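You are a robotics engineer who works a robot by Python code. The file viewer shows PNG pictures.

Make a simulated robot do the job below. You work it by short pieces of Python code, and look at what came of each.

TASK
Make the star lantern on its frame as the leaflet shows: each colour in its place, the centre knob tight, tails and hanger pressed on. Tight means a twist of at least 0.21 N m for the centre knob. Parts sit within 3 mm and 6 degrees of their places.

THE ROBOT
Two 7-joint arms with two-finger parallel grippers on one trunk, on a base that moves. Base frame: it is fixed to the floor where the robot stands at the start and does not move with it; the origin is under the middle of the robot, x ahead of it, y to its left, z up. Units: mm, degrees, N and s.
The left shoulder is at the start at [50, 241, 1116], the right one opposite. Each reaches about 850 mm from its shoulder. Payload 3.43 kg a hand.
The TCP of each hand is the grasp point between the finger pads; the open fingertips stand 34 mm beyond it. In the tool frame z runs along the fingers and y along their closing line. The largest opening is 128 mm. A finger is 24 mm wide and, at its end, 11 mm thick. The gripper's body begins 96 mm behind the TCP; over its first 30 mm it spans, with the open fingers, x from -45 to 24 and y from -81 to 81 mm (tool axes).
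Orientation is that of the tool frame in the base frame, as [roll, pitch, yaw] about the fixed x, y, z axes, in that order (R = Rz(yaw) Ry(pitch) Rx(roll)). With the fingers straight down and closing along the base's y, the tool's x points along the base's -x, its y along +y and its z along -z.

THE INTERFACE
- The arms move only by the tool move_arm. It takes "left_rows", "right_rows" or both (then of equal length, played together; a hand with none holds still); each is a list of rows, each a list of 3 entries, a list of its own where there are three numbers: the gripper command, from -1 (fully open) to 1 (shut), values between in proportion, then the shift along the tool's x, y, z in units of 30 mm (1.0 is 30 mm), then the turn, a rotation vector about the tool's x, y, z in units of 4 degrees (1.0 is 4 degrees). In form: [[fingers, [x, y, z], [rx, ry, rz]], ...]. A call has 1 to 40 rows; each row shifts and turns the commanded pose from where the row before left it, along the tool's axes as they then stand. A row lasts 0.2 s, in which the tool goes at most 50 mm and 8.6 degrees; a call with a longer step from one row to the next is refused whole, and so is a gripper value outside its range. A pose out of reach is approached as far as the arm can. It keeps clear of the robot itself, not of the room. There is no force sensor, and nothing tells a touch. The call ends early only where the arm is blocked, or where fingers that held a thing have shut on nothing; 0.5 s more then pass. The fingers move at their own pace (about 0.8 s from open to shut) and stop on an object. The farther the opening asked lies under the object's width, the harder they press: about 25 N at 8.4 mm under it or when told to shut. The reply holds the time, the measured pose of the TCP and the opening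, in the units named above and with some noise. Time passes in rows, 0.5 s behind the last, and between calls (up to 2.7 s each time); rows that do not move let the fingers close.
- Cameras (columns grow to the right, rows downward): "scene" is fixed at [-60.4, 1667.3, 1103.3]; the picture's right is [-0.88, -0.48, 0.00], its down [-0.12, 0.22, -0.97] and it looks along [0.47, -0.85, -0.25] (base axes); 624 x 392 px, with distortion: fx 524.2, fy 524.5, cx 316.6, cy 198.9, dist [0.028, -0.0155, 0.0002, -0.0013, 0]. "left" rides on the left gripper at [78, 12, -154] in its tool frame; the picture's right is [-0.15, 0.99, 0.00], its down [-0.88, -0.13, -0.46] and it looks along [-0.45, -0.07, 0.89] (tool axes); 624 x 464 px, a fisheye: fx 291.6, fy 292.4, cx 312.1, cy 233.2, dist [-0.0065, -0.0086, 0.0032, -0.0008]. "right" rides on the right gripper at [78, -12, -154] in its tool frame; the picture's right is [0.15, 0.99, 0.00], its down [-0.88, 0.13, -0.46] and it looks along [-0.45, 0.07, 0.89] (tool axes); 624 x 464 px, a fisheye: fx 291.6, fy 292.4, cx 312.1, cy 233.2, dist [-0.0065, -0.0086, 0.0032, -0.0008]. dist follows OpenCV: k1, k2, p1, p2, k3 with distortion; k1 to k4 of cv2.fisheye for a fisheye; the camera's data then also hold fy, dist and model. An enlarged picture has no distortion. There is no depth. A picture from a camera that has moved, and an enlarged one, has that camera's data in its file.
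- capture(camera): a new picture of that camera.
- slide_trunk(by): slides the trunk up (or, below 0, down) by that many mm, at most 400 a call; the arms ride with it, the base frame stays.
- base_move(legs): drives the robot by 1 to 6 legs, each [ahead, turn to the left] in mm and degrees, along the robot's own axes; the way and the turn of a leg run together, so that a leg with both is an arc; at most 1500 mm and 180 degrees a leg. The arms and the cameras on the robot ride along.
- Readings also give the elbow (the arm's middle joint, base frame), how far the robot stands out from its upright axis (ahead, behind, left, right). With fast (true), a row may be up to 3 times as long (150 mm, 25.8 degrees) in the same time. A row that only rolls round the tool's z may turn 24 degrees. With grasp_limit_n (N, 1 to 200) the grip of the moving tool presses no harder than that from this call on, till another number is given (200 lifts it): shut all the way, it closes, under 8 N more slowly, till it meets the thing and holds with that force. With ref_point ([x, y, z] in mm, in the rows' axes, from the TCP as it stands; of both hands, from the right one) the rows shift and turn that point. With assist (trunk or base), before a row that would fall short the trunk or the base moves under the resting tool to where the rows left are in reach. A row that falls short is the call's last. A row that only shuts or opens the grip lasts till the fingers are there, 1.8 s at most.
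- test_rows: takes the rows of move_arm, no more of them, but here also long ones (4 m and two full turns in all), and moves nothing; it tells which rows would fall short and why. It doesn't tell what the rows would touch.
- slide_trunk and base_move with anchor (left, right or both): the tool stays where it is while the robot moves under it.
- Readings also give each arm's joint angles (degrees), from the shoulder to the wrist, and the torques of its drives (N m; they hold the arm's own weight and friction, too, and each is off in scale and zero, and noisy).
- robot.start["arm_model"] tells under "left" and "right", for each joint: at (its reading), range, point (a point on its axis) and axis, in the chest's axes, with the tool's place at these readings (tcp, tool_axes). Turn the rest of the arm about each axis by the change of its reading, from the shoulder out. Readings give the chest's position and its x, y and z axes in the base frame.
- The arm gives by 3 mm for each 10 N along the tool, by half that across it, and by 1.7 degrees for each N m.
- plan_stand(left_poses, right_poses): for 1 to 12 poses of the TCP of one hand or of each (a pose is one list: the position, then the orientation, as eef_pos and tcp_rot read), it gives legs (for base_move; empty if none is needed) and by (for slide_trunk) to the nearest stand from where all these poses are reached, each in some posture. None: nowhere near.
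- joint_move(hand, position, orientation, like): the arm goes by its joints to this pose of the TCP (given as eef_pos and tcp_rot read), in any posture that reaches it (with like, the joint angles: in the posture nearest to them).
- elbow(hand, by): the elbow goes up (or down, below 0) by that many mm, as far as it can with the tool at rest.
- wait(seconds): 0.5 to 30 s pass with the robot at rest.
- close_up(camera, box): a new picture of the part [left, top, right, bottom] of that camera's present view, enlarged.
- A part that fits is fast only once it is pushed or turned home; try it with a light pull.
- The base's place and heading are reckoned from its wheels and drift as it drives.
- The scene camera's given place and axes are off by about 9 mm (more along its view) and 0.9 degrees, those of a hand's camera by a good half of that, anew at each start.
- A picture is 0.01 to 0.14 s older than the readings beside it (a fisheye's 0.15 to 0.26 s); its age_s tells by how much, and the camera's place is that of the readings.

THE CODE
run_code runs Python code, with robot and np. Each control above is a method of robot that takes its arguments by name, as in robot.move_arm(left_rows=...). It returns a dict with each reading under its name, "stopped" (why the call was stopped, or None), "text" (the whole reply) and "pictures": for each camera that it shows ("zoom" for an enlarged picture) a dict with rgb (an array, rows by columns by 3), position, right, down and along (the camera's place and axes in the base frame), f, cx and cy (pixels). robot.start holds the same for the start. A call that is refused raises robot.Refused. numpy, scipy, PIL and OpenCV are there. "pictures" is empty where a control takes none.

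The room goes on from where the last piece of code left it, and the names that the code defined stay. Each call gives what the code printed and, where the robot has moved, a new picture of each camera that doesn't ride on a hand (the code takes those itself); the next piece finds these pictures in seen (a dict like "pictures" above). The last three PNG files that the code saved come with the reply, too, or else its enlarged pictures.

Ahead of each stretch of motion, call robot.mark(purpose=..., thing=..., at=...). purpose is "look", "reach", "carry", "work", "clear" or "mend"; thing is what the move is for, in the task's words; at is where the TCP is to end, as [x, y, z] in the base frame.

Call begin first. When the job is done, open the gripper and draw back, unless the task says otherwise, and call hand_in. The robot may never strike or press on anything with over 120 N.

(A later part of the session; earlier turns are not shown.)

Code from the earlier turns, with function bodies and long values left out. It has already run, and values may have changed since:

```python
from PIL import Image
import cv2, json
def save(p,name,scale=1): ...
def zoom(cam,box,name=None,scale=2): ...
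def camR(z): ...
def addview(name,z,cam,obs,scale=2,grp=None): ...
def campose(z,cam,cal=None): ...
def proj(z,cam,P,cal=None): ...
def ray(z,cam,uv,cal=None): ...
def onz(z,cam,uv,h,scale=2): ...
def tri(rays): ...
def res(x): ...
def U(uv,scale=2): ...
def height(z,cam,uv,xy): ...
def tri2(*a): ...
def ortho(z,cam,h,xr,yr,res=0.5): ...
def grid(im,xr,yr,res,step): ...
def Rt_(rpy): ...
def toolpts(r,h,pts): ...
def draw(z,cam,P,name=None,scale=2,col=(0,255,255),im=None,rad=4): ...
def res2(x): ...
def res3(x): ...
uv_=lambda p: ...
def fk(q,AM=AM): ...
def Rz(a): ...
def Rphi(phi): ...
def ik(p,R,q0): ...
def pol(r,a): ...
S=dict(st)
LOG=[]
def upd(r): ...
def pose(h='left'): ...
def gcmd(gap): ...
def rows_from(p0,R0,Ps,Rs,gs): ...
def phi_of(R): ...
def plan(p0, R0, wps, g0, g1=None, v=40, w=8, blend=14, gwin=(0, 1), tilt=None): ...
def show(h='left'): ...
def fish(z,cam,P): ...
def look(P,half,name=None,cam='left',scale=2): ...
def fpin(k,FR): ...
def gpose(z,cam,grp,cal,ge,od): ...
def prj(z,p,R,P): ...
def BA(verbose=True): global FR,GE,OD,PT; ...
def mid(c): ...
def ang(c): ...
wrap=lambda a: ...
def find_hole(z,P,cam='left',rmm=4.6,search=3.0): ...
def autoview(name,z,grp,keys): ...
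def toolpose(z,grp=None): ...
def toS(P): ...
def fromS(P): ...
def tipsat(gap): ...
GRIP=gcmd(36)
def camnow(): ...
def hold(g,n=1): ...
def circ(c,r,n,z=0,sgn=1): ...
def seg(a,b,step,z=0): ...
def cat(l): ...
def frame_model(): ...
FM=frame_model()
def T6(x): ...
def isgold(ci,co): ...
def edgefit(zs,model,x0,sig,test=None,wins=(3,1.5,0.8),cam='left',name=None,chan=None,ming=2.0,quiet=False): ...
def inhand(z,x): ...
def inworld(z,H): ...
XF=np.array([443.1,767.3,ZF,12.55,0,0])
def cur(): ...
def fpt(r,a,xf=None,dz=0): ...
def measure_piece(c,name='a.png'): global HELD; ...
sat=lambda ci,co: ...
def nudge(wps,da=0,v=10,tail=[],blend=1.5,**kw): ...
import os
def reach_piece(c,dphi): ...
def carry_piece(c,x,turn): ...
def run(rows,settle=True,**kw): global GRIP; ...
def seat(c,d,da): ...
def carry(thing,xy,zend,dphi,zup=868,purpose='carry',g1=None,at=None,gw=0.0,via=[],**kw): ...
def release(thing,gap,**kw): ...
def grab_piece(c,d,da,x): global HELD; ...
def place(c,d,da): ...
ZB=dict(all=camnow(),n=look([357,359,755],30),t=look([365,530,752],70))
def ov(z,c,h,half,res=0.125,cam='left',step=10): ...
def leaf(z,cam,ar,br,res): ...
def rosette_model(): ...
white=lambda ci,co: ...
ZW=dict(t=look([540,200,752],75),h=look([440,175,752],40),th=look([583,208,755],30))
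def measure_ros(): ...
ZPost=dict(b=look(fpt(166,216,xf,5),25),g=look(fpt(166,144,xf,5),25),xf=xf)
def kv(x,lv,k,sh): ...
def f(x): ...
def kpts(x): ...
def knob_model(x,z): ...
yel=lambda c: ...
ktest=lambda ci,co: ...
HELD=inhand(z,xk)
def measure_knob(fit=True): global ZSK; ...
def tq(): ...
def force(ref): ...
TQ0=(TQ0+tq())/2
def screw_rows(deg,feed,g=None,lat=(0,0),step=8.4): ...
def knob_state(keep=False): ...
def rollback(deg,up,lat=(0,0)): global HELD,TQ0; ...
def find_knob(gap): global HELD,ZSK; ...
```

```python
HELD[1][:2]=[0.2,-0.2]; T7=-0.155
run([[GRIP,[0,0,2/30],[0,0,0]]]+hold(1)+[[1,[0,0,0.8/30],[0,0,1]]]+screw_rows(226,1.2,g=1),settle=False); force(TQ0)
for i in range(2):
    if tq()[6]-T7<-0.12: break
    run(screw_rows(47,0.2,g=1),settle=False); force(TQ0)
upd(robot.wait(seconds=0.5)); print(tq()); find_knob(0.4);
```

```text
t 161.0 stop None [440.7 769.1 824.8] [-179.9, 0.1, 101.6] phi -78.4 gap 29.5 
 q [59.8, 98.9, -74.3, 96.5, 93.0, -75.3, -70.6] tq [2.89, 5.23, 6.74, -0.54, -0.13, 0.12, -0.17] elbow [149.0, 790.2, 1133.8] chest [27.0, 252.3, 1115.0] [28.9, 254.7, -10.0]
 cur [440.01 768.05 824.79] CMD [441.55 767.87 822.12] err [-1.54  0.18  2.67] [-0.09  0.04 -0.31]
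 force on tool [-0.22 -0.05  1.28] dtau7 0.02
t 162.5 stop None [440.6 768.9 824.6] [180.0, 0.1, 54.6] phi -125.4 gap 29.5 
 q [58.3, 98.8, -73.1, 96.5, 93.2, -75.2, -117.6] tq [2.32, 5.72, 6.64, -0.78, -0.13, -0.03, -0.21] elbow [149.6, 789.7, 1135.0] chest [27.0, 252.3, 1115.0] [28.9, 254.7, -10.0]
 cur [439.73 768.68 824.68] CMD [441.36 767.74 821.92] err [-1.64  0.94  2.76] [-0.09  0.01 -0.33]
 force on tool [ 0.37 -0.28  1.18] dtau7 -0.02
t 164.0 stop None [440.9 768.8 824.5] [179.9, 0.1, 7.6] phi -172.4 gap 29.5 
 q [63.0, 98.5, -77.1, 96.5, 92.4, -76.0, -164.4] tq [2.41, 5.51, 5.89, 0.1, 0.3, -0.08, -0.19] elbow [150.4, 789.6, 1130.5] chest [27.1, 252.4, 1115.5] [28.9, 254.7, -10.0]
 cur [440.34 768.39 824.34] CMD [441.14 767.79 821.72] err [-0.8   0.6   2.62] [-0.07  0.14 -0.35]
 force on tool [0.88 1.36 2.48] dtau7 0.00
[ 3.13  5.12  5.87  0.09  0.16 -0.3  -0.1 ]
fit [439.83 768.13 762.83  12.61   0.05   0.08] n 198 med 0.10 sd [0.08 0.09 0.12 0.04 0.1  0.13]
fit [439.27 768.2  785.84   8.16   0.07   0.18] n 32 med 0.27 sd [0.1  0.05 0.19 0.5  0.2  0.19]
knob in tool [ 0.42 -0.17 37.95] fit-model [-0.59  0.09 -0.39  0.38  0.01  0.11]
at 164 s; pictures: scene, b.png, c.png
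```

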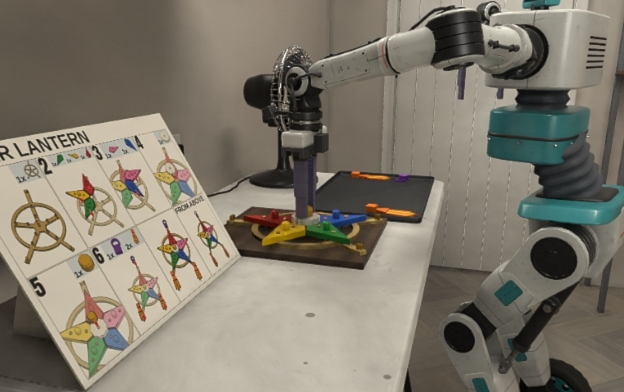

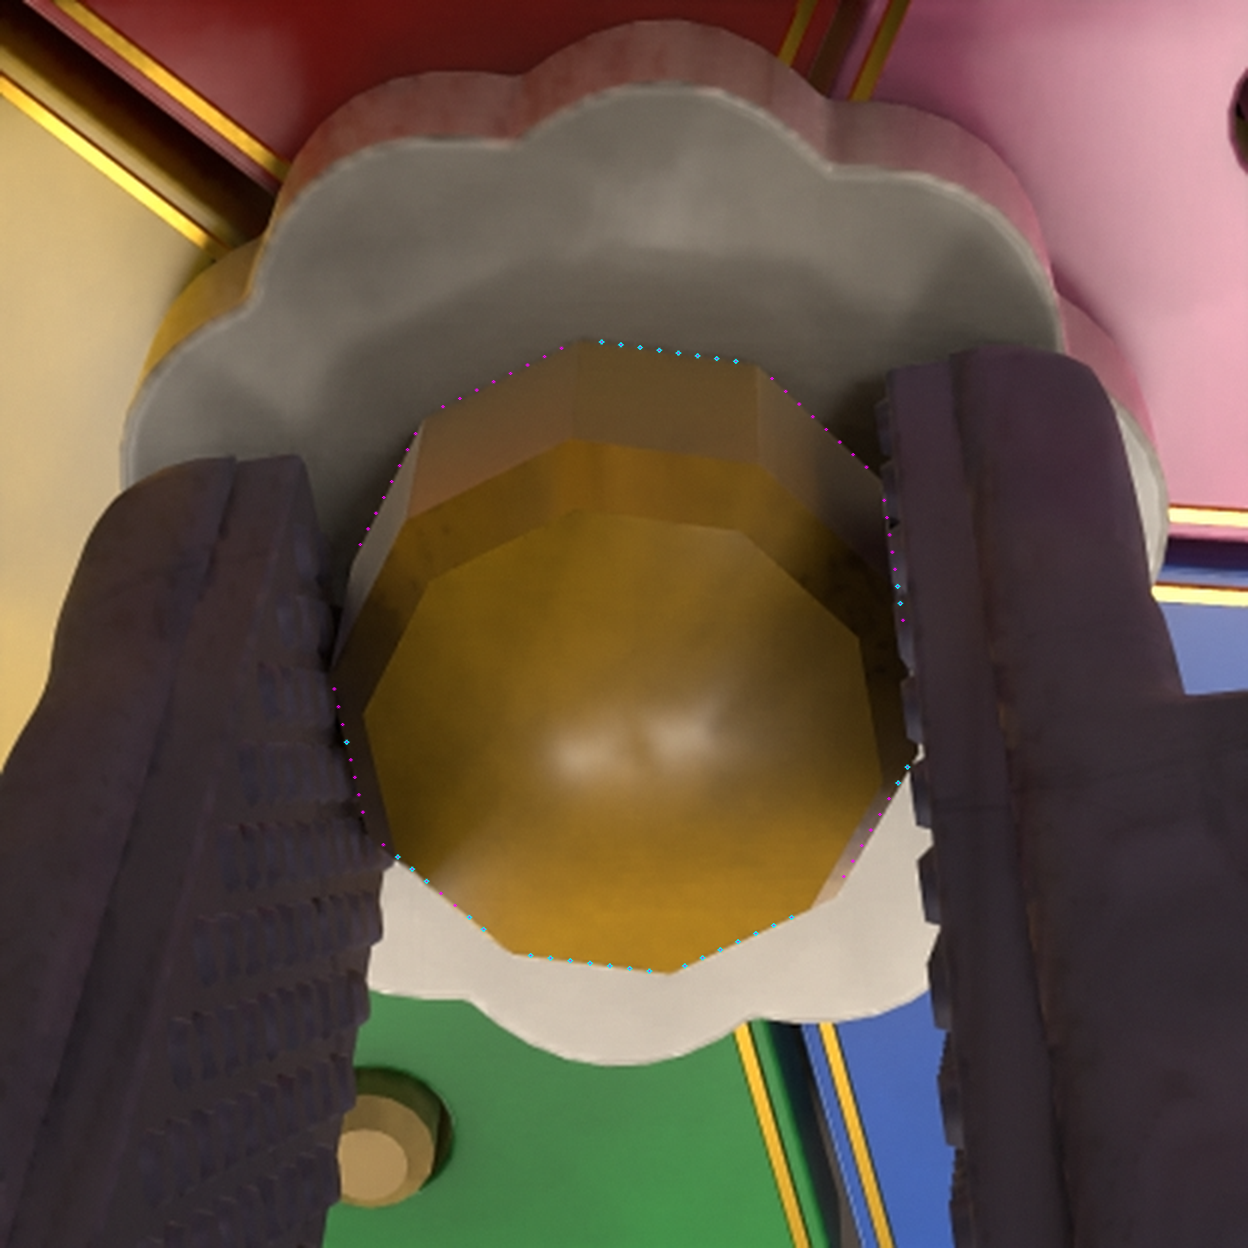

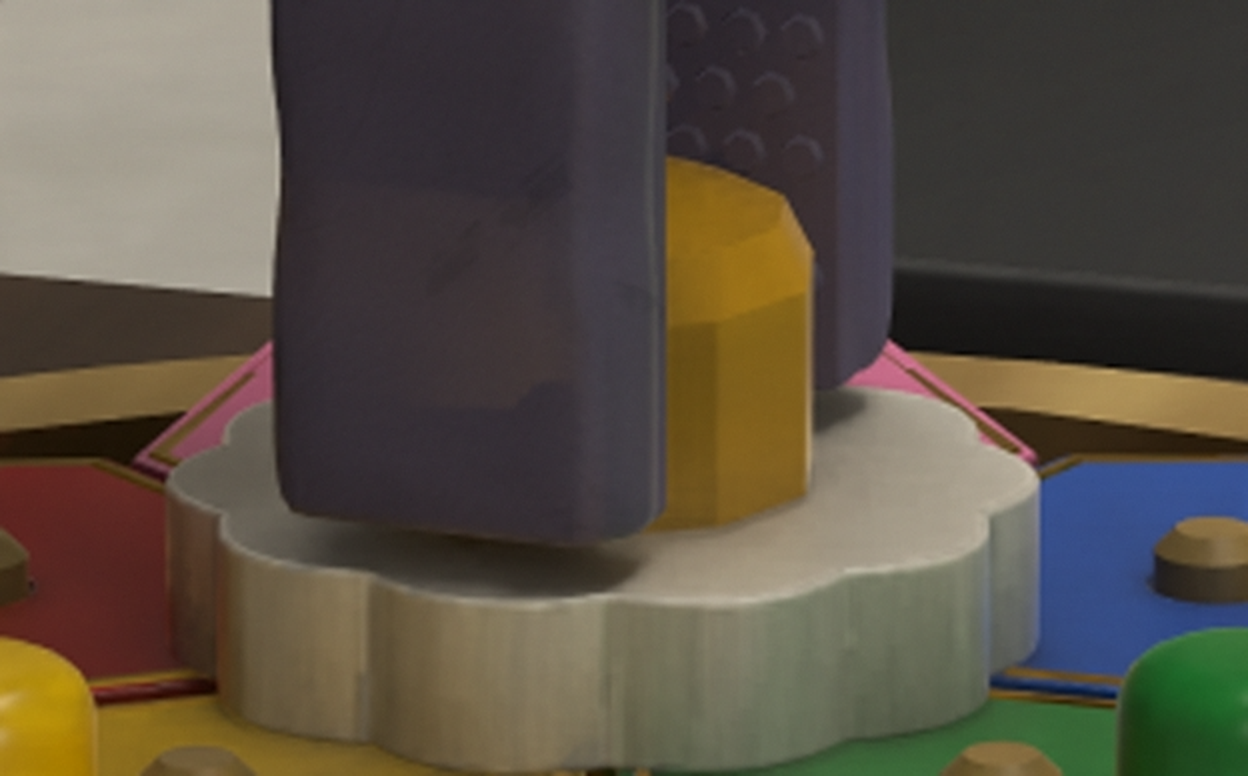

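```python
rollback(288,0.0); find_knob(0.4)
HELD[1][:2]=[HELD[1][0]-0.4,-0.2]
run(hold(1)+screw_rows(25,0.5,g=1),settle=False,grasp_limit_n=18); tot=25; print(tot,'twist %.2f'%(T7-tq()[6]))
while T7-tq()[6]<0.11 and tot<270:
    run(screw_rows(16.6,0.06,g=1),settle=False); tot+=16.6; print(tot,'twist %.2f'%(T7-tq()[6]))
upd(robot.wait(seconds=0.5)); force(TQ0); print('twist %.2f'%(T7-tq()[6])); find_knob(0.0);
```

```text
t 168.9 stop None [441.4 769.2 824.2] [179.8, -0.1, -64.3] phi 115.7 gap 41.7 
 q [61.1, 98.7, -75.3, 96.5, 92.8, -75.7, 123.7] tq [3.16, 5.95, 6.77, -0.43, -0.07, 0.13, -0.21] elbow [150.3, 788.5, 1130.3] chest [27.0, 252.3, 1115.2] [28.9, 254.7, -10.0]
 cur [441.28 769.24 823.93] CMD [441.54 768.03 821.72] err [-0.25  1.22  2.21] [-0.1   0.05 -0.24]
fit [440.92 768.81 761.61  12.62   0.12  -0.02] n 210 med 0.10 sd [0.1  0.07 0.11 0.05 0.11 0.11]
fit [440.64 769.39 784.79 296.52   0.2    0.03] n 45 med 0.38 sd [0.05 0.08 0.17 0.42 0.19 0.2 ]
knob in tool [ 0.34  0.48 38.65] fit-model [-0.27  0.63 -0.22  0.69  0.09  0.04]
t 170.7 stop None [441.1 769.1 824.2] [179.9, 0.0, -89.4] phi 90.6 gap 29.3 
 q [60.2, 98.6, -74.6, 96.3, 92.9, -75.7, 98.5] tq [2.61, 4.51, 6.9, -1.14, -0.39, 0.41, -0.19] elbow [154.2, 786.8, 1134.5] chest [26.6, 252.0, 1115.2] [28.9, 254.7, -10.0]
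 cur [440.4  768.71 824.99] CMD [441.49 768.1  821.22] err [-1.1   0.61  3.77] [-0.08  0.08 -0.36]
25 twist 0.04
t 171.4 stop None [441.3 769.2 824.1] [179.9, 0.0, -105.7] phi 74.3 gap 29.3 
 q [59.7, 98.6, -74.1, 96.4, 92.9, -75.6, 82.2] tq [2.56, 5.14, 6.2, -0.35, -0.07, 0.39, -0.23] elbow [154.2, 786.8, 1134.5] chest [26.8, 252.2, 1115.2] [28.9, 254.7, -10.0]
 cur [440.14 768.95 824.61] CMD [441.48 768.16 821.16] err [-1.35  0.79  3.45] [ 0.02  0.14 -0.07]
41.6 twist 0.08
t 172.1 stop None [441.2 769.2 824. ] [180.0, -0.1, -122.3] phi 57.7 gap 29.3 
 q [59.1, 98.6, -73.7, 96.4, 93.0, -75.5, 65.6] tq [1.92, 5.47, 6.1, -0.51, -0.03, 0.21, -0.22] elbow [148.9, 788.8, 1138.1] chest [26.8, 252.1, 1115.2] [28.9, 254.7, -10.0]
 cur [440.44 768.64 823.9 ] CMD [441.49 768.22 821.1 ] err [-1.06  0.42  2.8 ] [-0.03  0.1  -0.05]
58.2 twist 0.07
t 172.9 stop None [441.1 769.3 824. ] [179.9, -0.1, -138.9] phi 41.1 gap 29.3 
 q [58.6, 98.7, -73.2, 96.5, 93.0, -75.4, 49.2] tq [1.96, 5.21, 6.02, -0.25, -0.01, 0.16, -0.2] elbow [148.9, 788.8, 1138.1] chest [26.8, 252.1, 1115.2] [28.9, 254.7, -10.0]
 cur [440.48 768.94 824.39] CMD [441.52 768.28 821.04] err [-1.03  0.66  3.34] [0.06 0.16 0.01]
74.80000000000001 twist 0.05
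t 173.6 stop None [441.2 768.6 825. ] [179.9, -0.1, -155.6] phi 24.4 gap 29.3 
 q [58.1, 98.7, -72.8, 96.5, 93.0, -75.4, 32.5] tq [2.45, 4.41, 6.4, 0.26, 0.27, 0.48, -0.23] elbow [150.6, 787.0, 1137.2] chest [26.7, 252.3, 1115.2] [28.9, 254.7, -10.0]
 cur [440.49 768.69 824.74] CMD [441.56 768.32 820.98] err [-1.07  0.37  3.75] [ 0.08  0.13 -0.12]
91.4 twist 0.08
t 174.3 stop None [441.3 768.8 825. ] [179.9, 0.0, -172.3] phi 7.7 gap 29.3 
 q [57.5, 98.7, -72.4, 96.4, 93.1, -75.3, 15.8] tq [2.6, 5.05, 6.42, -1.11, -0.39, 0.64, -0.18] elbow [150.6, 787.0, 1137.2] chest [26.7, 252.0, 1115.2] [28.9, 254.7, -10.0]
 cur [441.09 768.89 824.75] CMD [441.61 768.35 820.92] err [-0.52  0.54  3.83] [ 0.11  0.08 -0.14]
108.0 twist 0.02
t 175.0 stop None [441.5 768.9 824.9] [179.9, -0.2, 171.2] phi -8.8 gap 29.3 
 q [61.8, 98.5, -75.9, 96.4, 92.4, -76.0, -0.7] tq [2.92, 4.24, 6.56, -0.89, -0.22, 0.41, -0.23] elbow [153.5, 789.1, 1132.9] chest [26.7, 252.0, 1114.8] [28.9, 254.7, -10.0]
 cur [441.23 768.67 824.61] CMD [441.67 768.37 820.86] err [-0.44  0.3   3.74] [ 0.16  0.17 -0.1 ]
124.6 twist 0.08
t 175.7 stop None [441.5 769.  824.9] [179.9, -0.2, 154.6] phi -25.4 gap 29.3 
 q [61.2, 98.6, -75.4, 96.5, 92.5, -75.8, -17.3] tq [2.31, 4.73, 6.21, -0.43, 0.06, 0.16, -0.28] elbow [152.7, 789.5, 1135.7] chest [26.8, 252.2, 1114.8] [28.9, 254.7, -10.0]
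 cur [440.76 768.67 824.74] CMD [441.73 768.37 820.8 ] err [-0.97  0.31  3.93] [ 0.17  0.11 -0.15]
141.2 twist 0.13
 force on tool [-0.06  0.15  3.23] dtau7 -0.06
twist 0.12
fit [439.43 768.41 762.97  12.52   0.    -0.1 ] n 221 med 0.10 sd [0.08 0.08 0.11 0.04 0.1  0.11]
fit [440.17 767.98 785.33 155.65  -0.11  -0.31] n 46 med 0.42 sd [0.07 0.06 0.17 0.4  0.19 0.19]
knob in tool [ 0.47 -0.23 38.6 ] fit-model [ 0.78 -0.43 -0.65  1.   -0.11 -0.21]
at 176 s; pictures: scene, b.png, c.png
```

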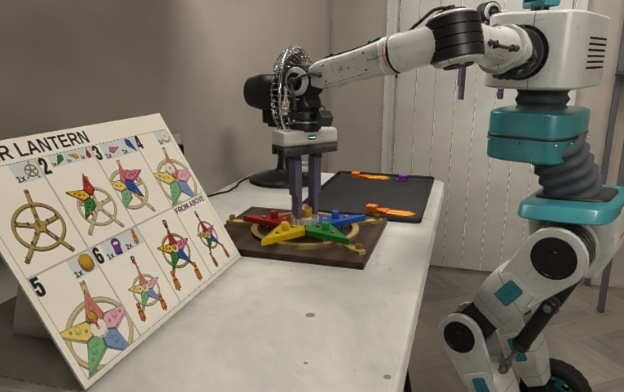

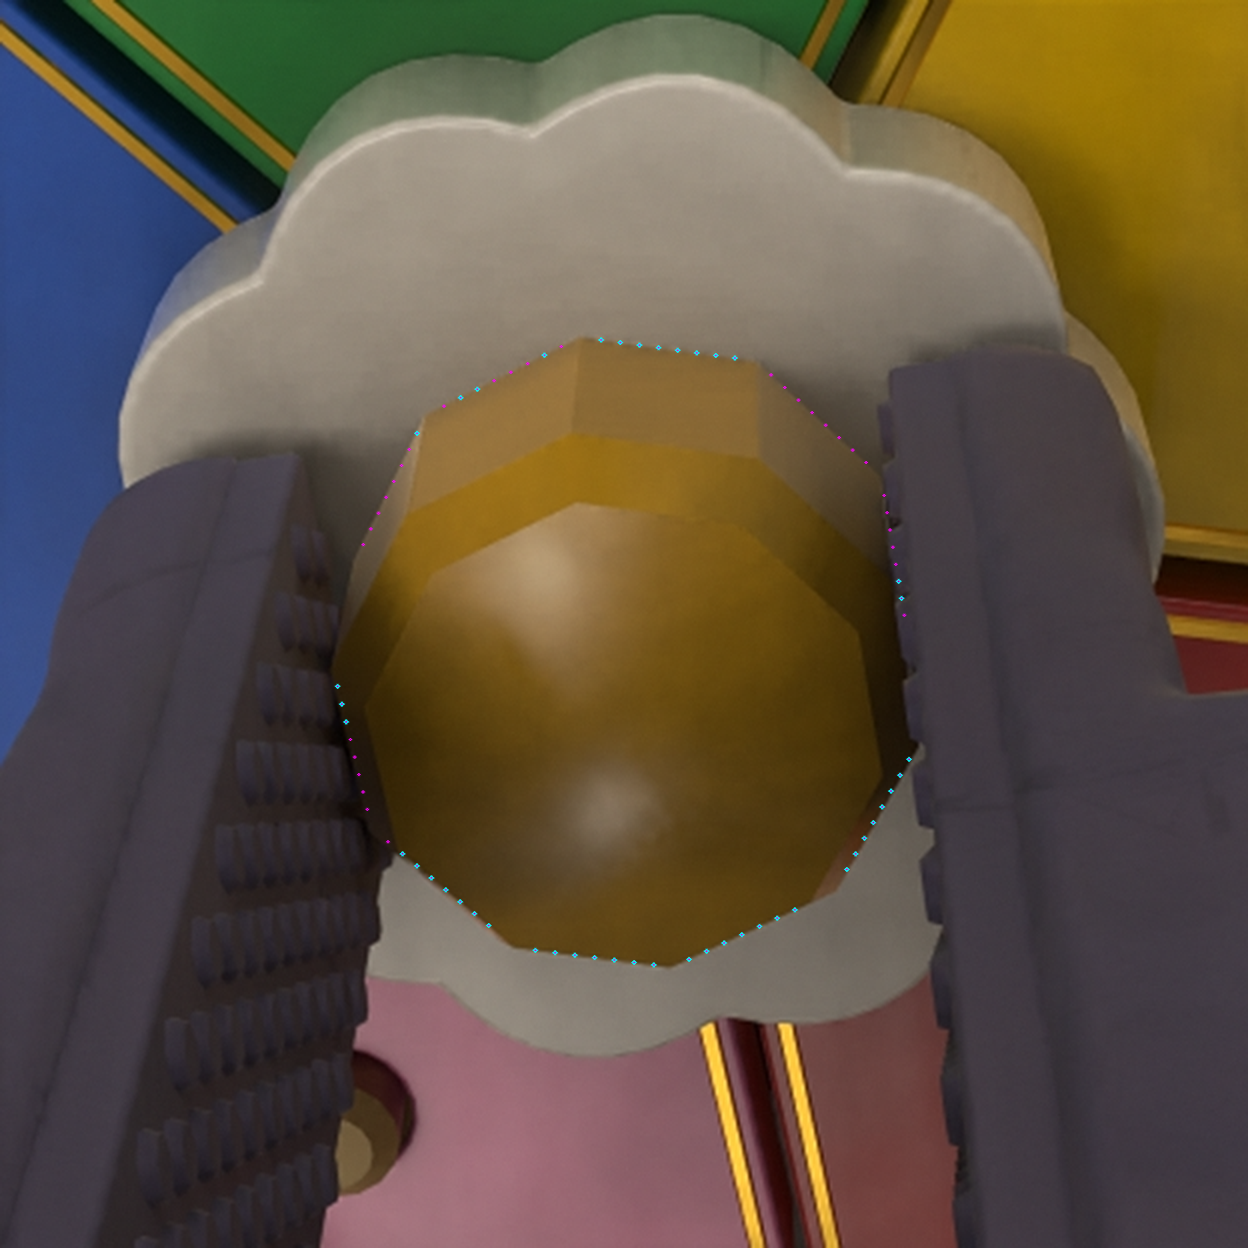

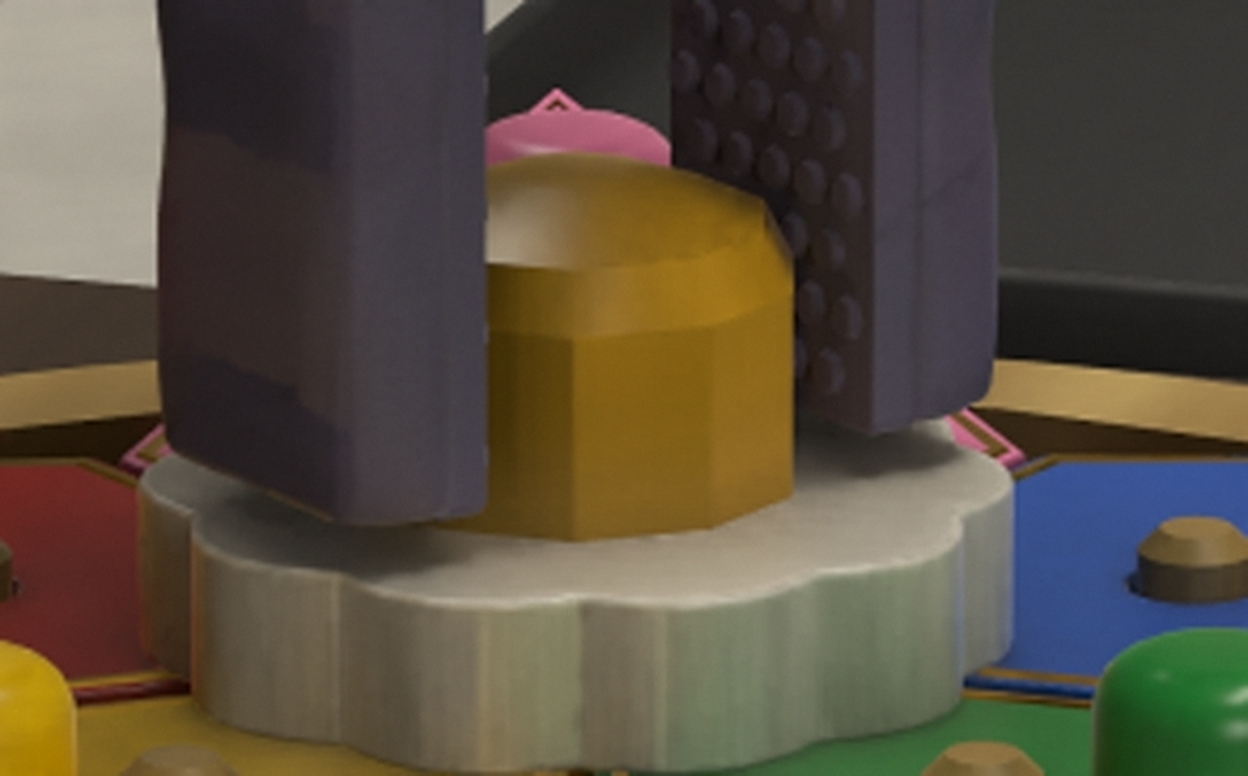

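```python
for i in range(8):
    run(screw_rows(8.3,0.0,g=1),settle=False); tot+=8.3; print(tot,'twist %.2f'%(T7-tq()[6]))
    if T7-tq()[6]>0.34 or S['left_finger_gap']>30.1: break
upd(robot.wait(seconds=0.5)); force(TQ0); print('twist %.2f'%(T7-tq()[6])); find_knob(0.0);
```

```text
t 176.9 stop None [441.5 769.  824.8] [179.9, -0.1, 146.6] phi -33.4 gap 29.5 
 q [60.9, 98.6, -75.1, 96.6, 92.5, -75.8, -25.3] tq [3.2, 3.47, 6.74, 0.45, 0.34, 0.36, -0.34] elbow [152.7, 789.5, 1135.7] chest [26.9, 252.5, 1114.8] [28.9, 254.7, -10.0]
 cur [440.8  769.26 824.45] CMD [441.72 768.29 820.8 ] err [-0.93  0.97  3.65] [0.16 0.08 0.18]
149.5 twist 0.19
t 177.6 stop None [441.6 769.3 823.2] [179.8, -0.1, 138.4] phi -41.6 gap 29.0 
 q [60.6, 98.4, -74.8, 96.5, 92.4, -75.8, -33.4] tq [2.06, 3.96, 5.87, 0.16, 0.09, 0.11, -0.37] elbow [150.5, 790.9, 1133.9] chest [26.9, 252.2, 1114.8] [28.9, 254.7, -10.0]
 cur [440.85 768.08 823.6 ] CMD [441.7  768.22 820.8 ] err [-0.85 -0.14  2.79] [ 0.18 -0.05  0.19]
157.8 twist 0.21
t 178.2 stop None [441.5 768.  823.9] [-180.0, -0.2, 130.2] phi -49.8 gap 28.9 
 q [60.4, 98.6, -74.7, 96.7, 92.5, -75.6, -41.5] tq [2.76, 3.99, 6.96, 0.07, 0.22, 0.09, -0.36] elbow [147.7, 788.5, 1132.8] chest [26.9, 252.5, 1114.8] [28.9, 254.7, -10.0]
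 cur [441.35 767.82 824.06] CMD [441.68 768.15 820.8 ] err [-0.33 -0.33  3.26] [0.19 0.07 0.37]
166.10000000000002 twist 0.20
t 178.7 stop None [441.8 767.6 823.9] [179.9, -0.3, 121.7] phi -58.3 gap 28.6 
 q [60.1, 98.6, -74.4, 96.7, 92.5, -75.6, -50.0] tq [2.75, 5.27, 7.09, -0.29, -0.12, 0.16, -0.41] elbow [151.9, 790.1, 1132.2] chest [27.0, 252.3, 1114.8] [28.9, 254.7, -10.0]
 cur [440.93 767.26 824.53] CMD [441.64 768.08 820.8 ] err [-0.71 -0.82  3.73] [0.25 0.04 0.16]
174.40000000000003 twist 0.26
t 179.4 stop None [441.3 768.2 822.8] [-179.9, 0.1, 113.5] phi -66.5 gap 29.0 
 q [59.8, 98.7, -74.2, 96.5, 92.9, -75.4, -58.6] tq [2.97, 6.39, 6.58, -0.92, -0.54, -0.15, -0.45] elbow [151.9, 790.1, 1132.2] chest [27.0, 252.2, 1114.8] [28.9, 254.7, -10.0]
 cur [440.73 767.83 823.37] CMD [441.6  768.02 820.8 ] err [-0.86 -0.19  2.57] [-0.1  -0.02  0.17]
182.70000000000005 twist 0.30
t 180.1 stop None [441.1 768.6 822.8] [180.0, 0.1, 105.4] phi -74.6 gap 29.3 
 q [59.5, 98.7, -74.0, 96.5, 92.9, -75.3, -66.7] tq [2.94, 5.73, 6.81, -0.58, -0.25, 0.04, -0.5] elbow [147.8, 788.0, 1133.3] chest [27.0, 252.3, 1114.8] [28.9, 254.7, -10.0]
 cur [440.81 767.84 823.26] CMD [441.54 767.96 820.8 ] err [-0.74 -0.12  2.46] [-0.09 -0.02  0.46]
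191.00000000000006 twist 0.34
 force on tool [-0.24 -0.41  0.45] dtau7 -0.17
twist 0.23
fit [440.58 769.46 761.76  12.3   -0.08  -0.03] n 217 med 0.10 sd [0.11 0.06 0.1  0.05 0.09 0.12]
fit [440.71 768.53 783.83  99.01  -0.28  -0.05] n 43 med 0.42 sd [0.05 0.07 0.18 0.43 0.19 0.19]
knob in tool [ 1.32 -0.19 38.57] fit-model [ 0.13 -0.97 -0.93 -6.21 -0.21 -0.02]
at 181 s; pictures: scene, b.png, c.png
```

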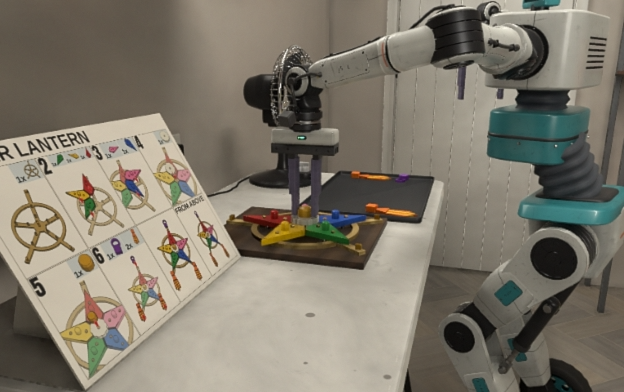

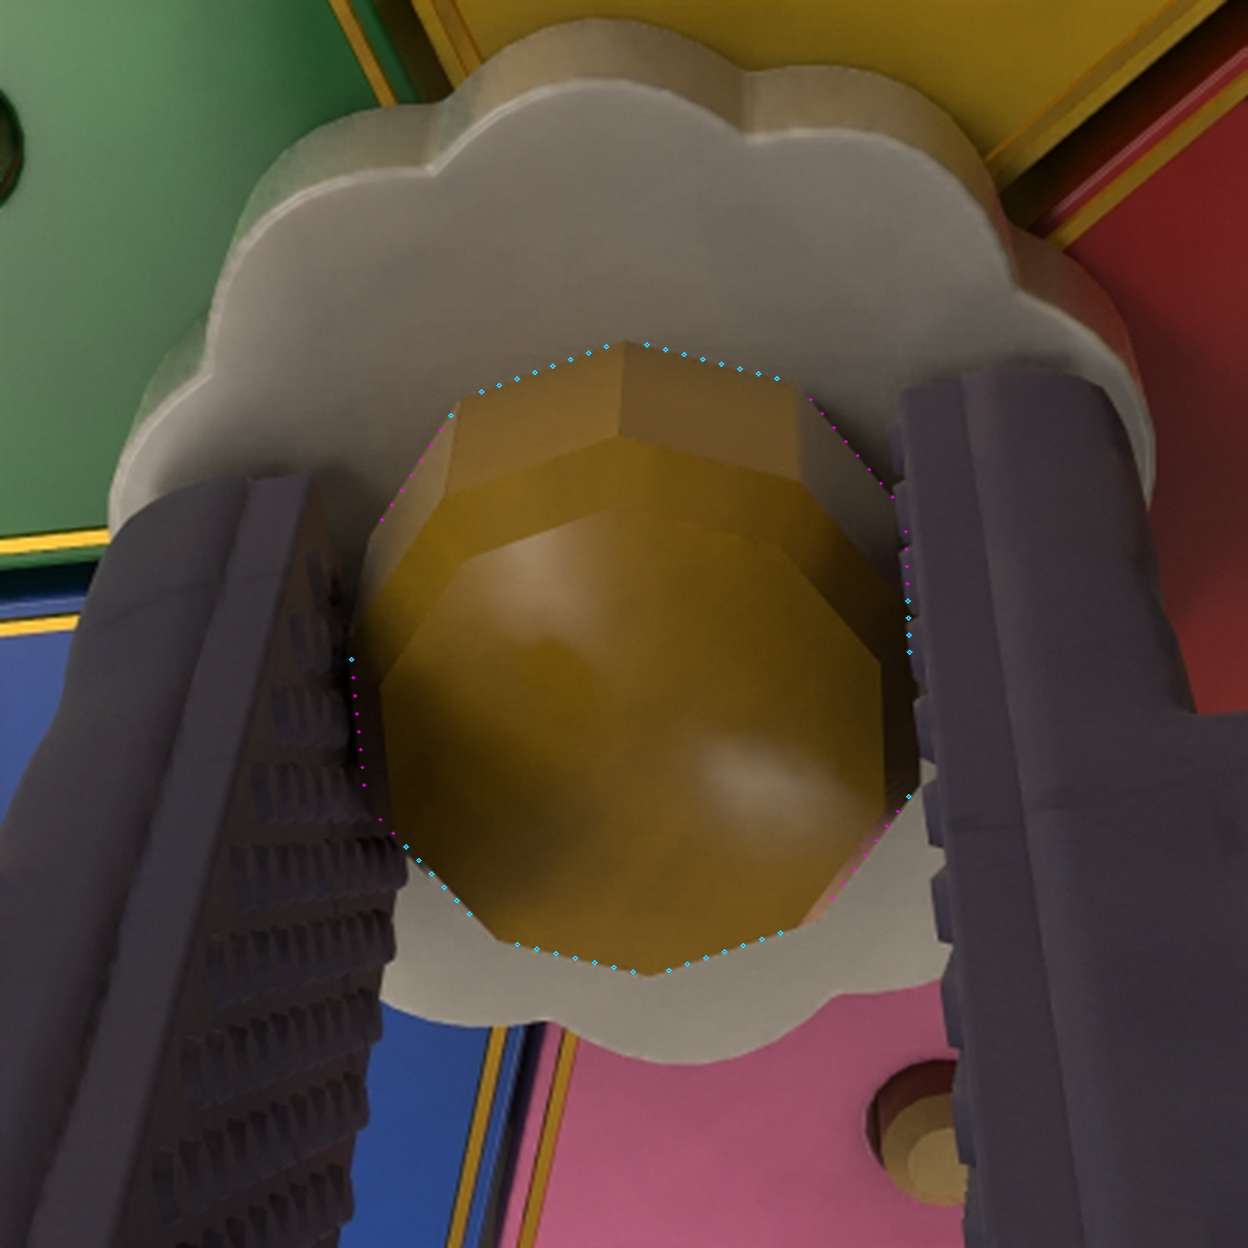

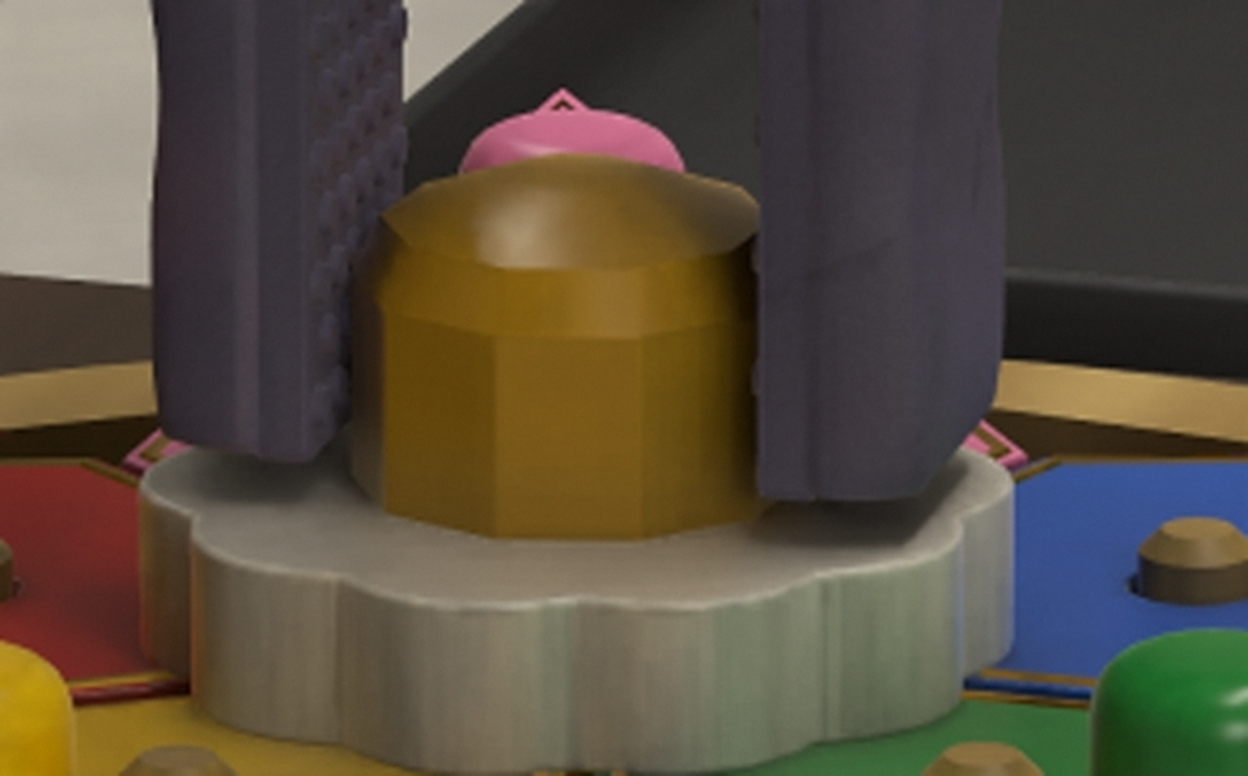

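```python
def knob_angle(a0):
    xf=edgefit([look(fpt(30,phi_of(cur()[1])+180-XF[3]),150)],FM,XF,[5,5,1,2,.2,.2],isgold,wins=(4,3,1.5,.8),quiet=True)
    x0=np.r_[fpt(0,0,xf,22.5),a0,xf[4:]]; zh=look(x0[:3]+[0,0,10],32)
    for _ in range(2): x0=edgefit([zh],knob_model(x0,zh),x0,[1,1,.3,8,.2,.2],ktest,wins=(1.5,.8,.5),chan=yel,name='b.png',quiet=True)
    print('knob angle %.1f frame %.2f hand %.1f'%(x0[3],xf[3],phi_of(cur()[1]))); return x0[3]
ka=99.0
run(hold(1,2),settle=False,grasp_limit_n=200); print('twist %.2f'%(T7-tq()[6]))
for i in range(2):
    run(screw_rows(7,0.0,g=1),settle=False); print('twist %.2f'%(T7-tq()[6])); t1=T7-tq()[6]
    upd(robot.wait(seconds=0.5)); print('twist at rest %.2f'%(T7-tq()[6])); ka=knob_angle(ka-4)
    if t1>0.45: break
look(toS(fpt(0,0)+[0,0,30])[0],40,'c.png',cam='scene');
```

```text
t 181.2 stop None [441.1 768.6 822.8] [180.0, 0.1, 105.1] phi -74.9 gap 29.1 
 q [59.5, 98.7, -74.0, 96.5, 93.0, -75.3, -67.0] tq [3.2, 5.38, 6.41, -0.14, -0.39, 0.15, -0.31] elbow [147.8, 788.0, 1133.3] chest [27.0, 252.3, 1114.8] [28.9, 254.7, -10.0]
 cur [441.09 768.5  823.07] CMD [441.54 767.96 820.8 ] err [-0.45  0.53  2.27] [-0.09 -0.05  0.11]
twist 0.15
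t 181.8 stop None [440.9 768.7 822.8] [179.8, 0.0, 98.2] phi -81.8 gap 29.3 
 q [59.3, 98.9, -73.9, 96.8, 92.9, -75.1, -73.8] tq [2.39, 5.79, 6.04, 0.5, 0.16, -0.33, -0.49] elbow [148.0, 791.0, 1134.1] chest [27.2, 252.4, 1114.8] [28.9, 254.7, -10.0]
 cur [440.87 768.36 823.08] CMD [441.39 767.91 820.8 ] err [-0.52  0.45  2.27] [ 0.03 -0.19  0.25]
twist 0.33
twist at rest 0.31
knob angle 96.8 frame 12.31 hand -81.9
t 183.0 stop None [440.9 768.7 822.8] [179.8, 0.2, 91.0] phi -89.0 gap 29.0 
 q [59.1, 98.9, -73.7, 96.6, 93.2, -75.0, -81.1] tq [2.43, 5.38, 6.16, -0.31, 0.21, -0.57, -0.39] elbow [148.0, 791.0, 1134.1] chest [27.1, 252.4, 1114.8] [28.9, 254.7, -10.0]
 cur [440.03 768.59 823.24] CMD [441.23 767.87 820.8 ] err [-1.2   0.72  2.44] [-0.21 -0.17  0.05]
twist 0.24
twist at rest 0.15
knob angle 96.4 frame 12.35 hand -89.0
at 183 s; pictures: scene, b.png, c.png
```

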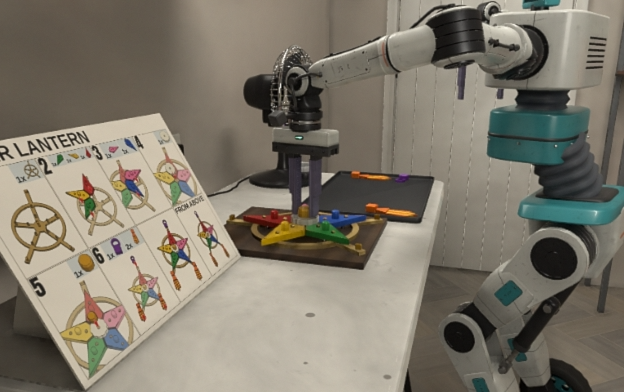

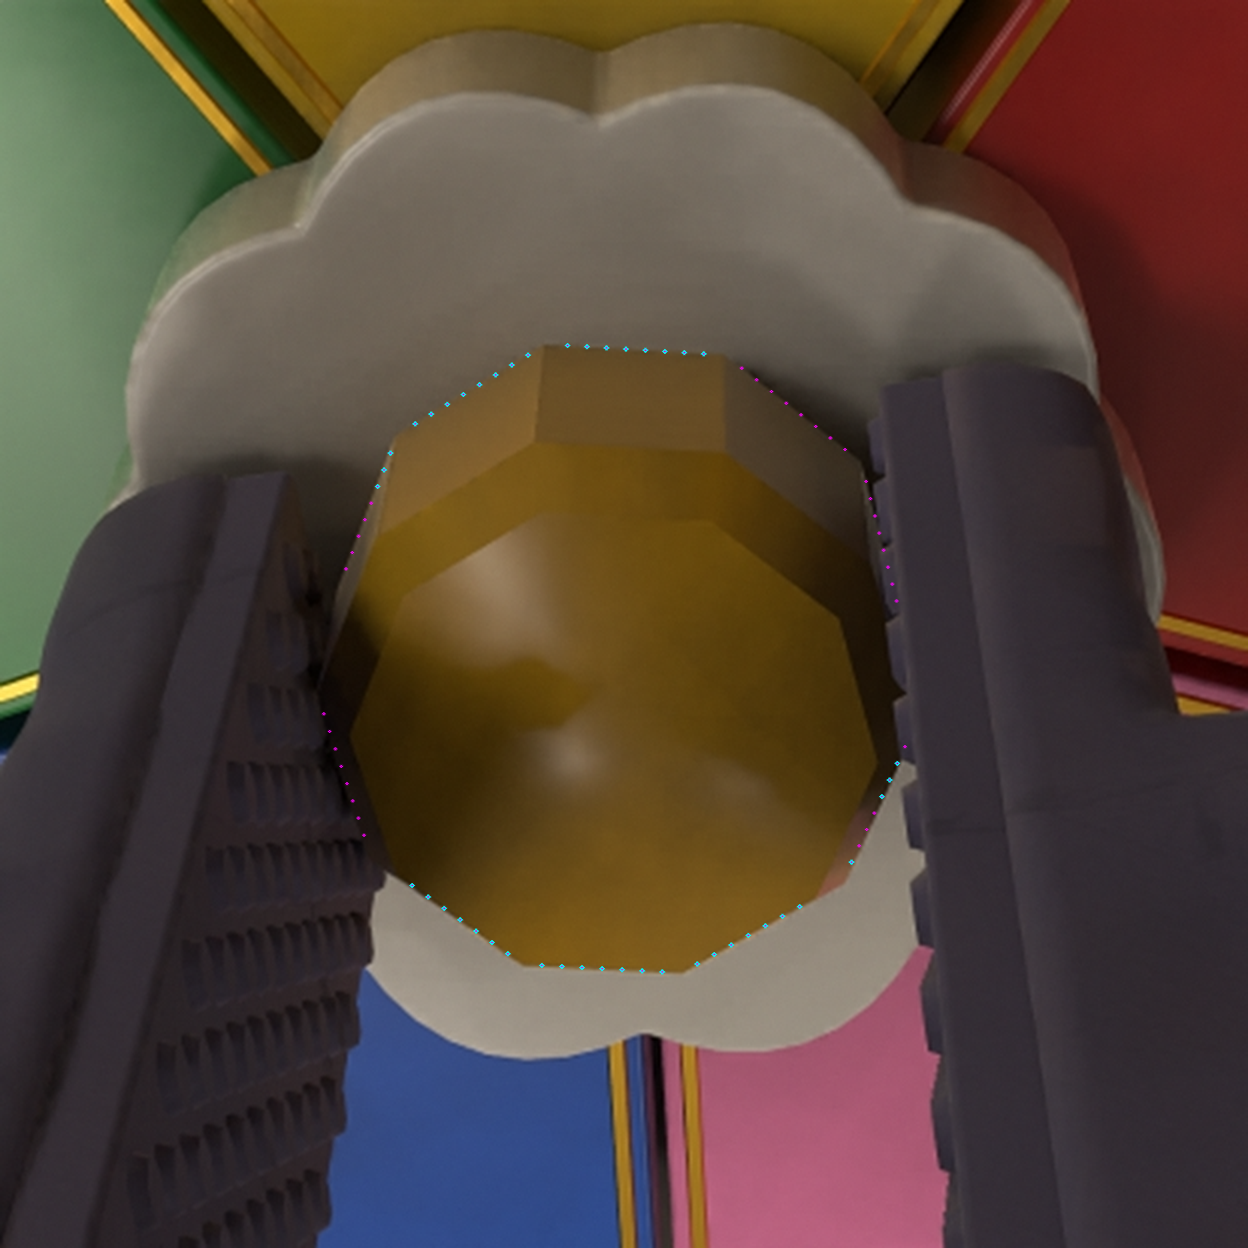

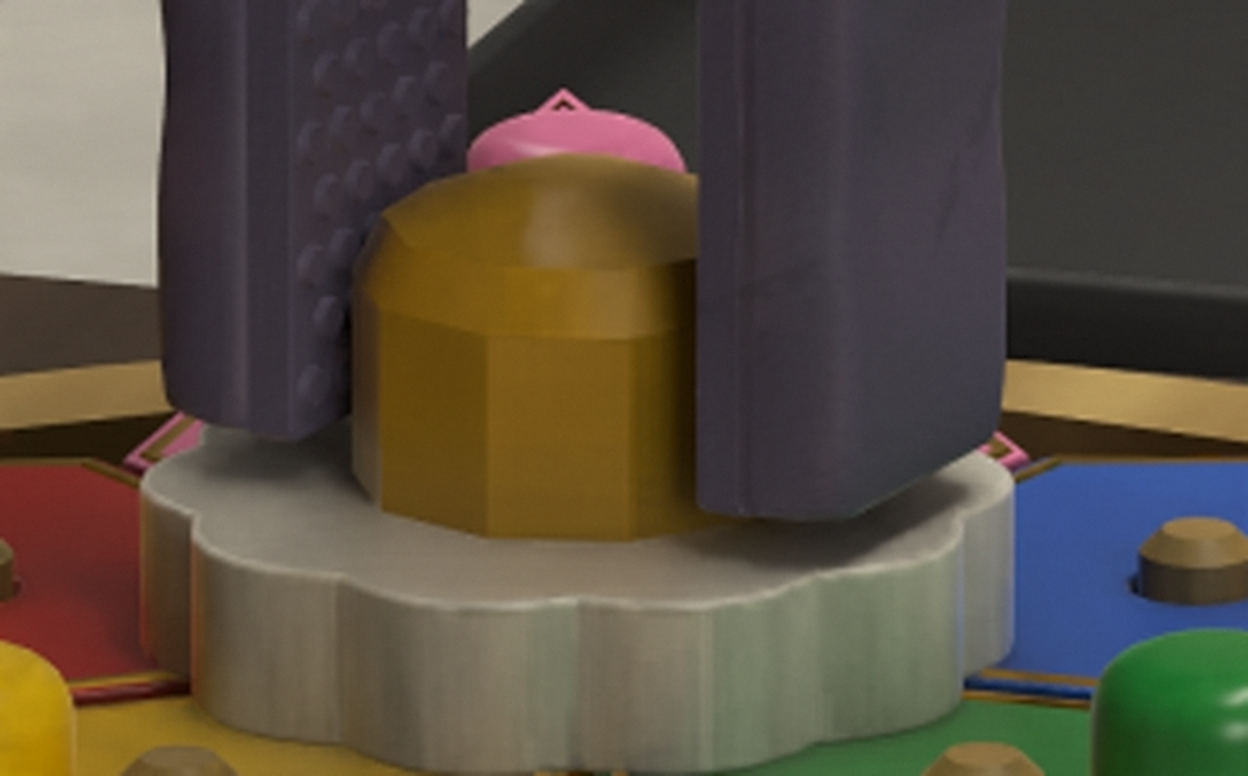

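```python
g14=gcmd(14); HELD[1][:2]=[0.6,-0.2]
run(hold(g14)+screw_rows(16.5,0.3,g=g14),settle=False); t1=T7-tq()[6]; print('twist %.2f'%t1); ka=knob_angle(ka-2)
for i in range(2):
    if t1>0.40 or ka<90: break
    run(screw_rows(7,0.0,g=g14),settle=False); t1=T7-tq()[6]; print('twist %.2f'%t1); ka=knob_angle(ka-2)
upd(robot.wait(seconds=0.5)); show(); print('twist at rest %.2f'%(T7-tq()[6])); ka=knob_angle(ka)
look(toS(fpt(0,0)+[0,0,30])[0],40,'c.png',cam='scene'); os.remove('b.png')
```

```text
t 184.5 stop None [440.6 768.  823.7] [179.9, -0.2, 75.0] phi -105.0 gap 28.7 
 q [58.6, 98.9, -73.3, 96.8, 93.0, -75.0, -96.9] tq [2.57, 5.83, 6.11, -0.26, -0.02, -0.26, -0.49] elbow [148.0, 791.0, 1134.1] chest [27.0, 252.3, 1114.8] [28.9, 254.7, -10.0]
 cur [439.89 768.2  824.39] CMD [441.05 767.84 820.5 ] err [-1.16  0.36  3.89] [ 0.04 -0.19  0.55]
twist 0.33
knob angle 93.2 frame 11.13 hand -105.0
t 185.0 stop None [440.3 767.5 823.7] [179.8, -0.1, 68.0] phi -112.0 gap 28.8 
 q [58.3, 99.1, -73.2, 97.0, 93.0, -74.8, -103.8] tq [2.16, 6.29, 5.84, -0.01, -0.03, -0.33, -0.53] elbow [149.0, 791.1, 1136.6] chest [27.1, 252.3, 1114.8] [28.9, 254.7, -10.0]
 cur [439.51 767.41 824.  ] CMD [440.98 767.84 820.5 ] err [-1.47 -0.43  3.5 ] [ 0.02 -0.23  0.58]
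twist 0.38
knob angle 89.5 frame 12.80 hand -111.9
t 185.5 stop None [440.3 767.5 823.7] [179.8, -0.1, 68.0] phi -112.0 gap 28.7 
 q [58.3, 99.1, -73.2, 97.0, 93.0, -74.8, -103.9] tq [2.47, 5.87, 6.02, 0.19, -0.07, -0.58, -0.48] elbow [149.0, 791.1, 1136.6] chest [27.2, 252.3, 1114.8] [28.9, 254.7, -10.0]
twist at rest 0.32
knob angle 91.5 frame 12.34 hand -112.0
at 185 s; pictures: scene, c.png
```

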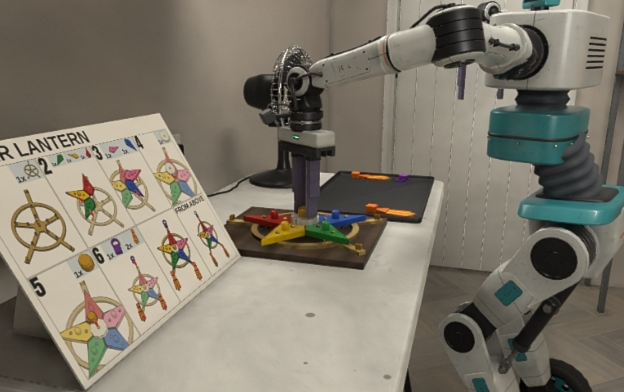

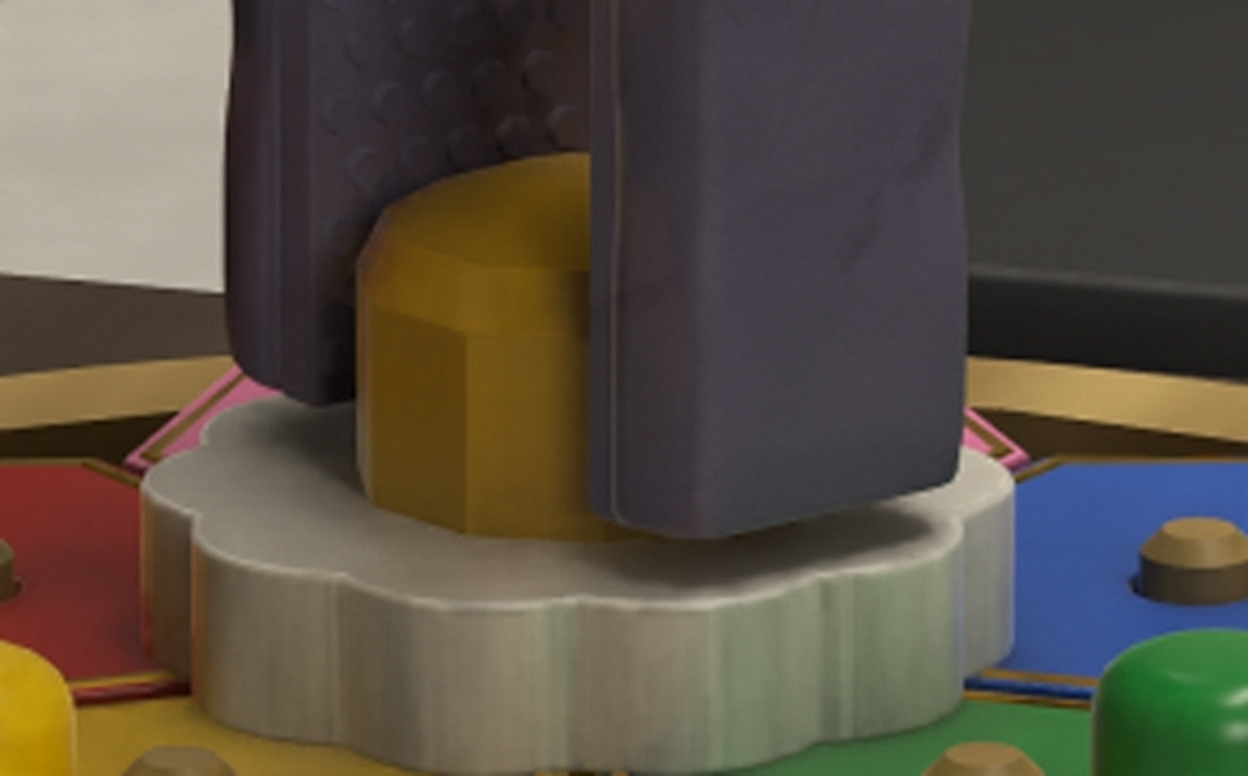

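```python
def ovf(z,x,h,half,res=0.1,cam='left',step=5):
    R,t=T6(x); xs=np.arange(half,-half,-res); X,Y=np.meshgrid(xs,xs,indexing='ij'); uv=proj(z,cam,np.c_[X.ravel(),Y.ravel(),np.full(X.size,h)]@R.T+t)
    im=cv2.remap(np.asarray(z['rgb']).astype(np.uint8),uv[:,0].reshape(X.shape).astype(np.float32),uv[:,1].reshape(X.shape).astype(np.float32),cv2.INTER_CUBIC)
    return cv2.addWeighted(im,.65,grid(im,(-half,half),(-half,half),res,step),.35,0)
def postx(a,xf,r=166): return np.r_[fpt(r,a,xf),xf[3:]]
Image.fromarray(np.hstack([ovf(ZPost['g'],postx(144,ZPost['xf']),10.8,15,.07),ovf(ZPost['b'],postx(216,ZPost['xf']),10.8,15,.07),ovf(ZPost['h'],postx(0,ZPost['xfh']),10.8,15,.07)])).save('a.png')
Image.fromarray(np.vstack([np.hstack([ov(ZW['h'],(442,178),759.2,40),ov(ZW['th'],(583,208),759.2,40)]),np.hstack([ov(ZB['t'],(355,528),759.2,64,.2),ov(ZW['t'],(540,200),749,64,.2)])])).save('b.png')
zsh=look(toS([470,175,752])[0],70,'c.png',cam='scene')
```

```text
at 185 s; pictures: a.png, b.png, c.png
```

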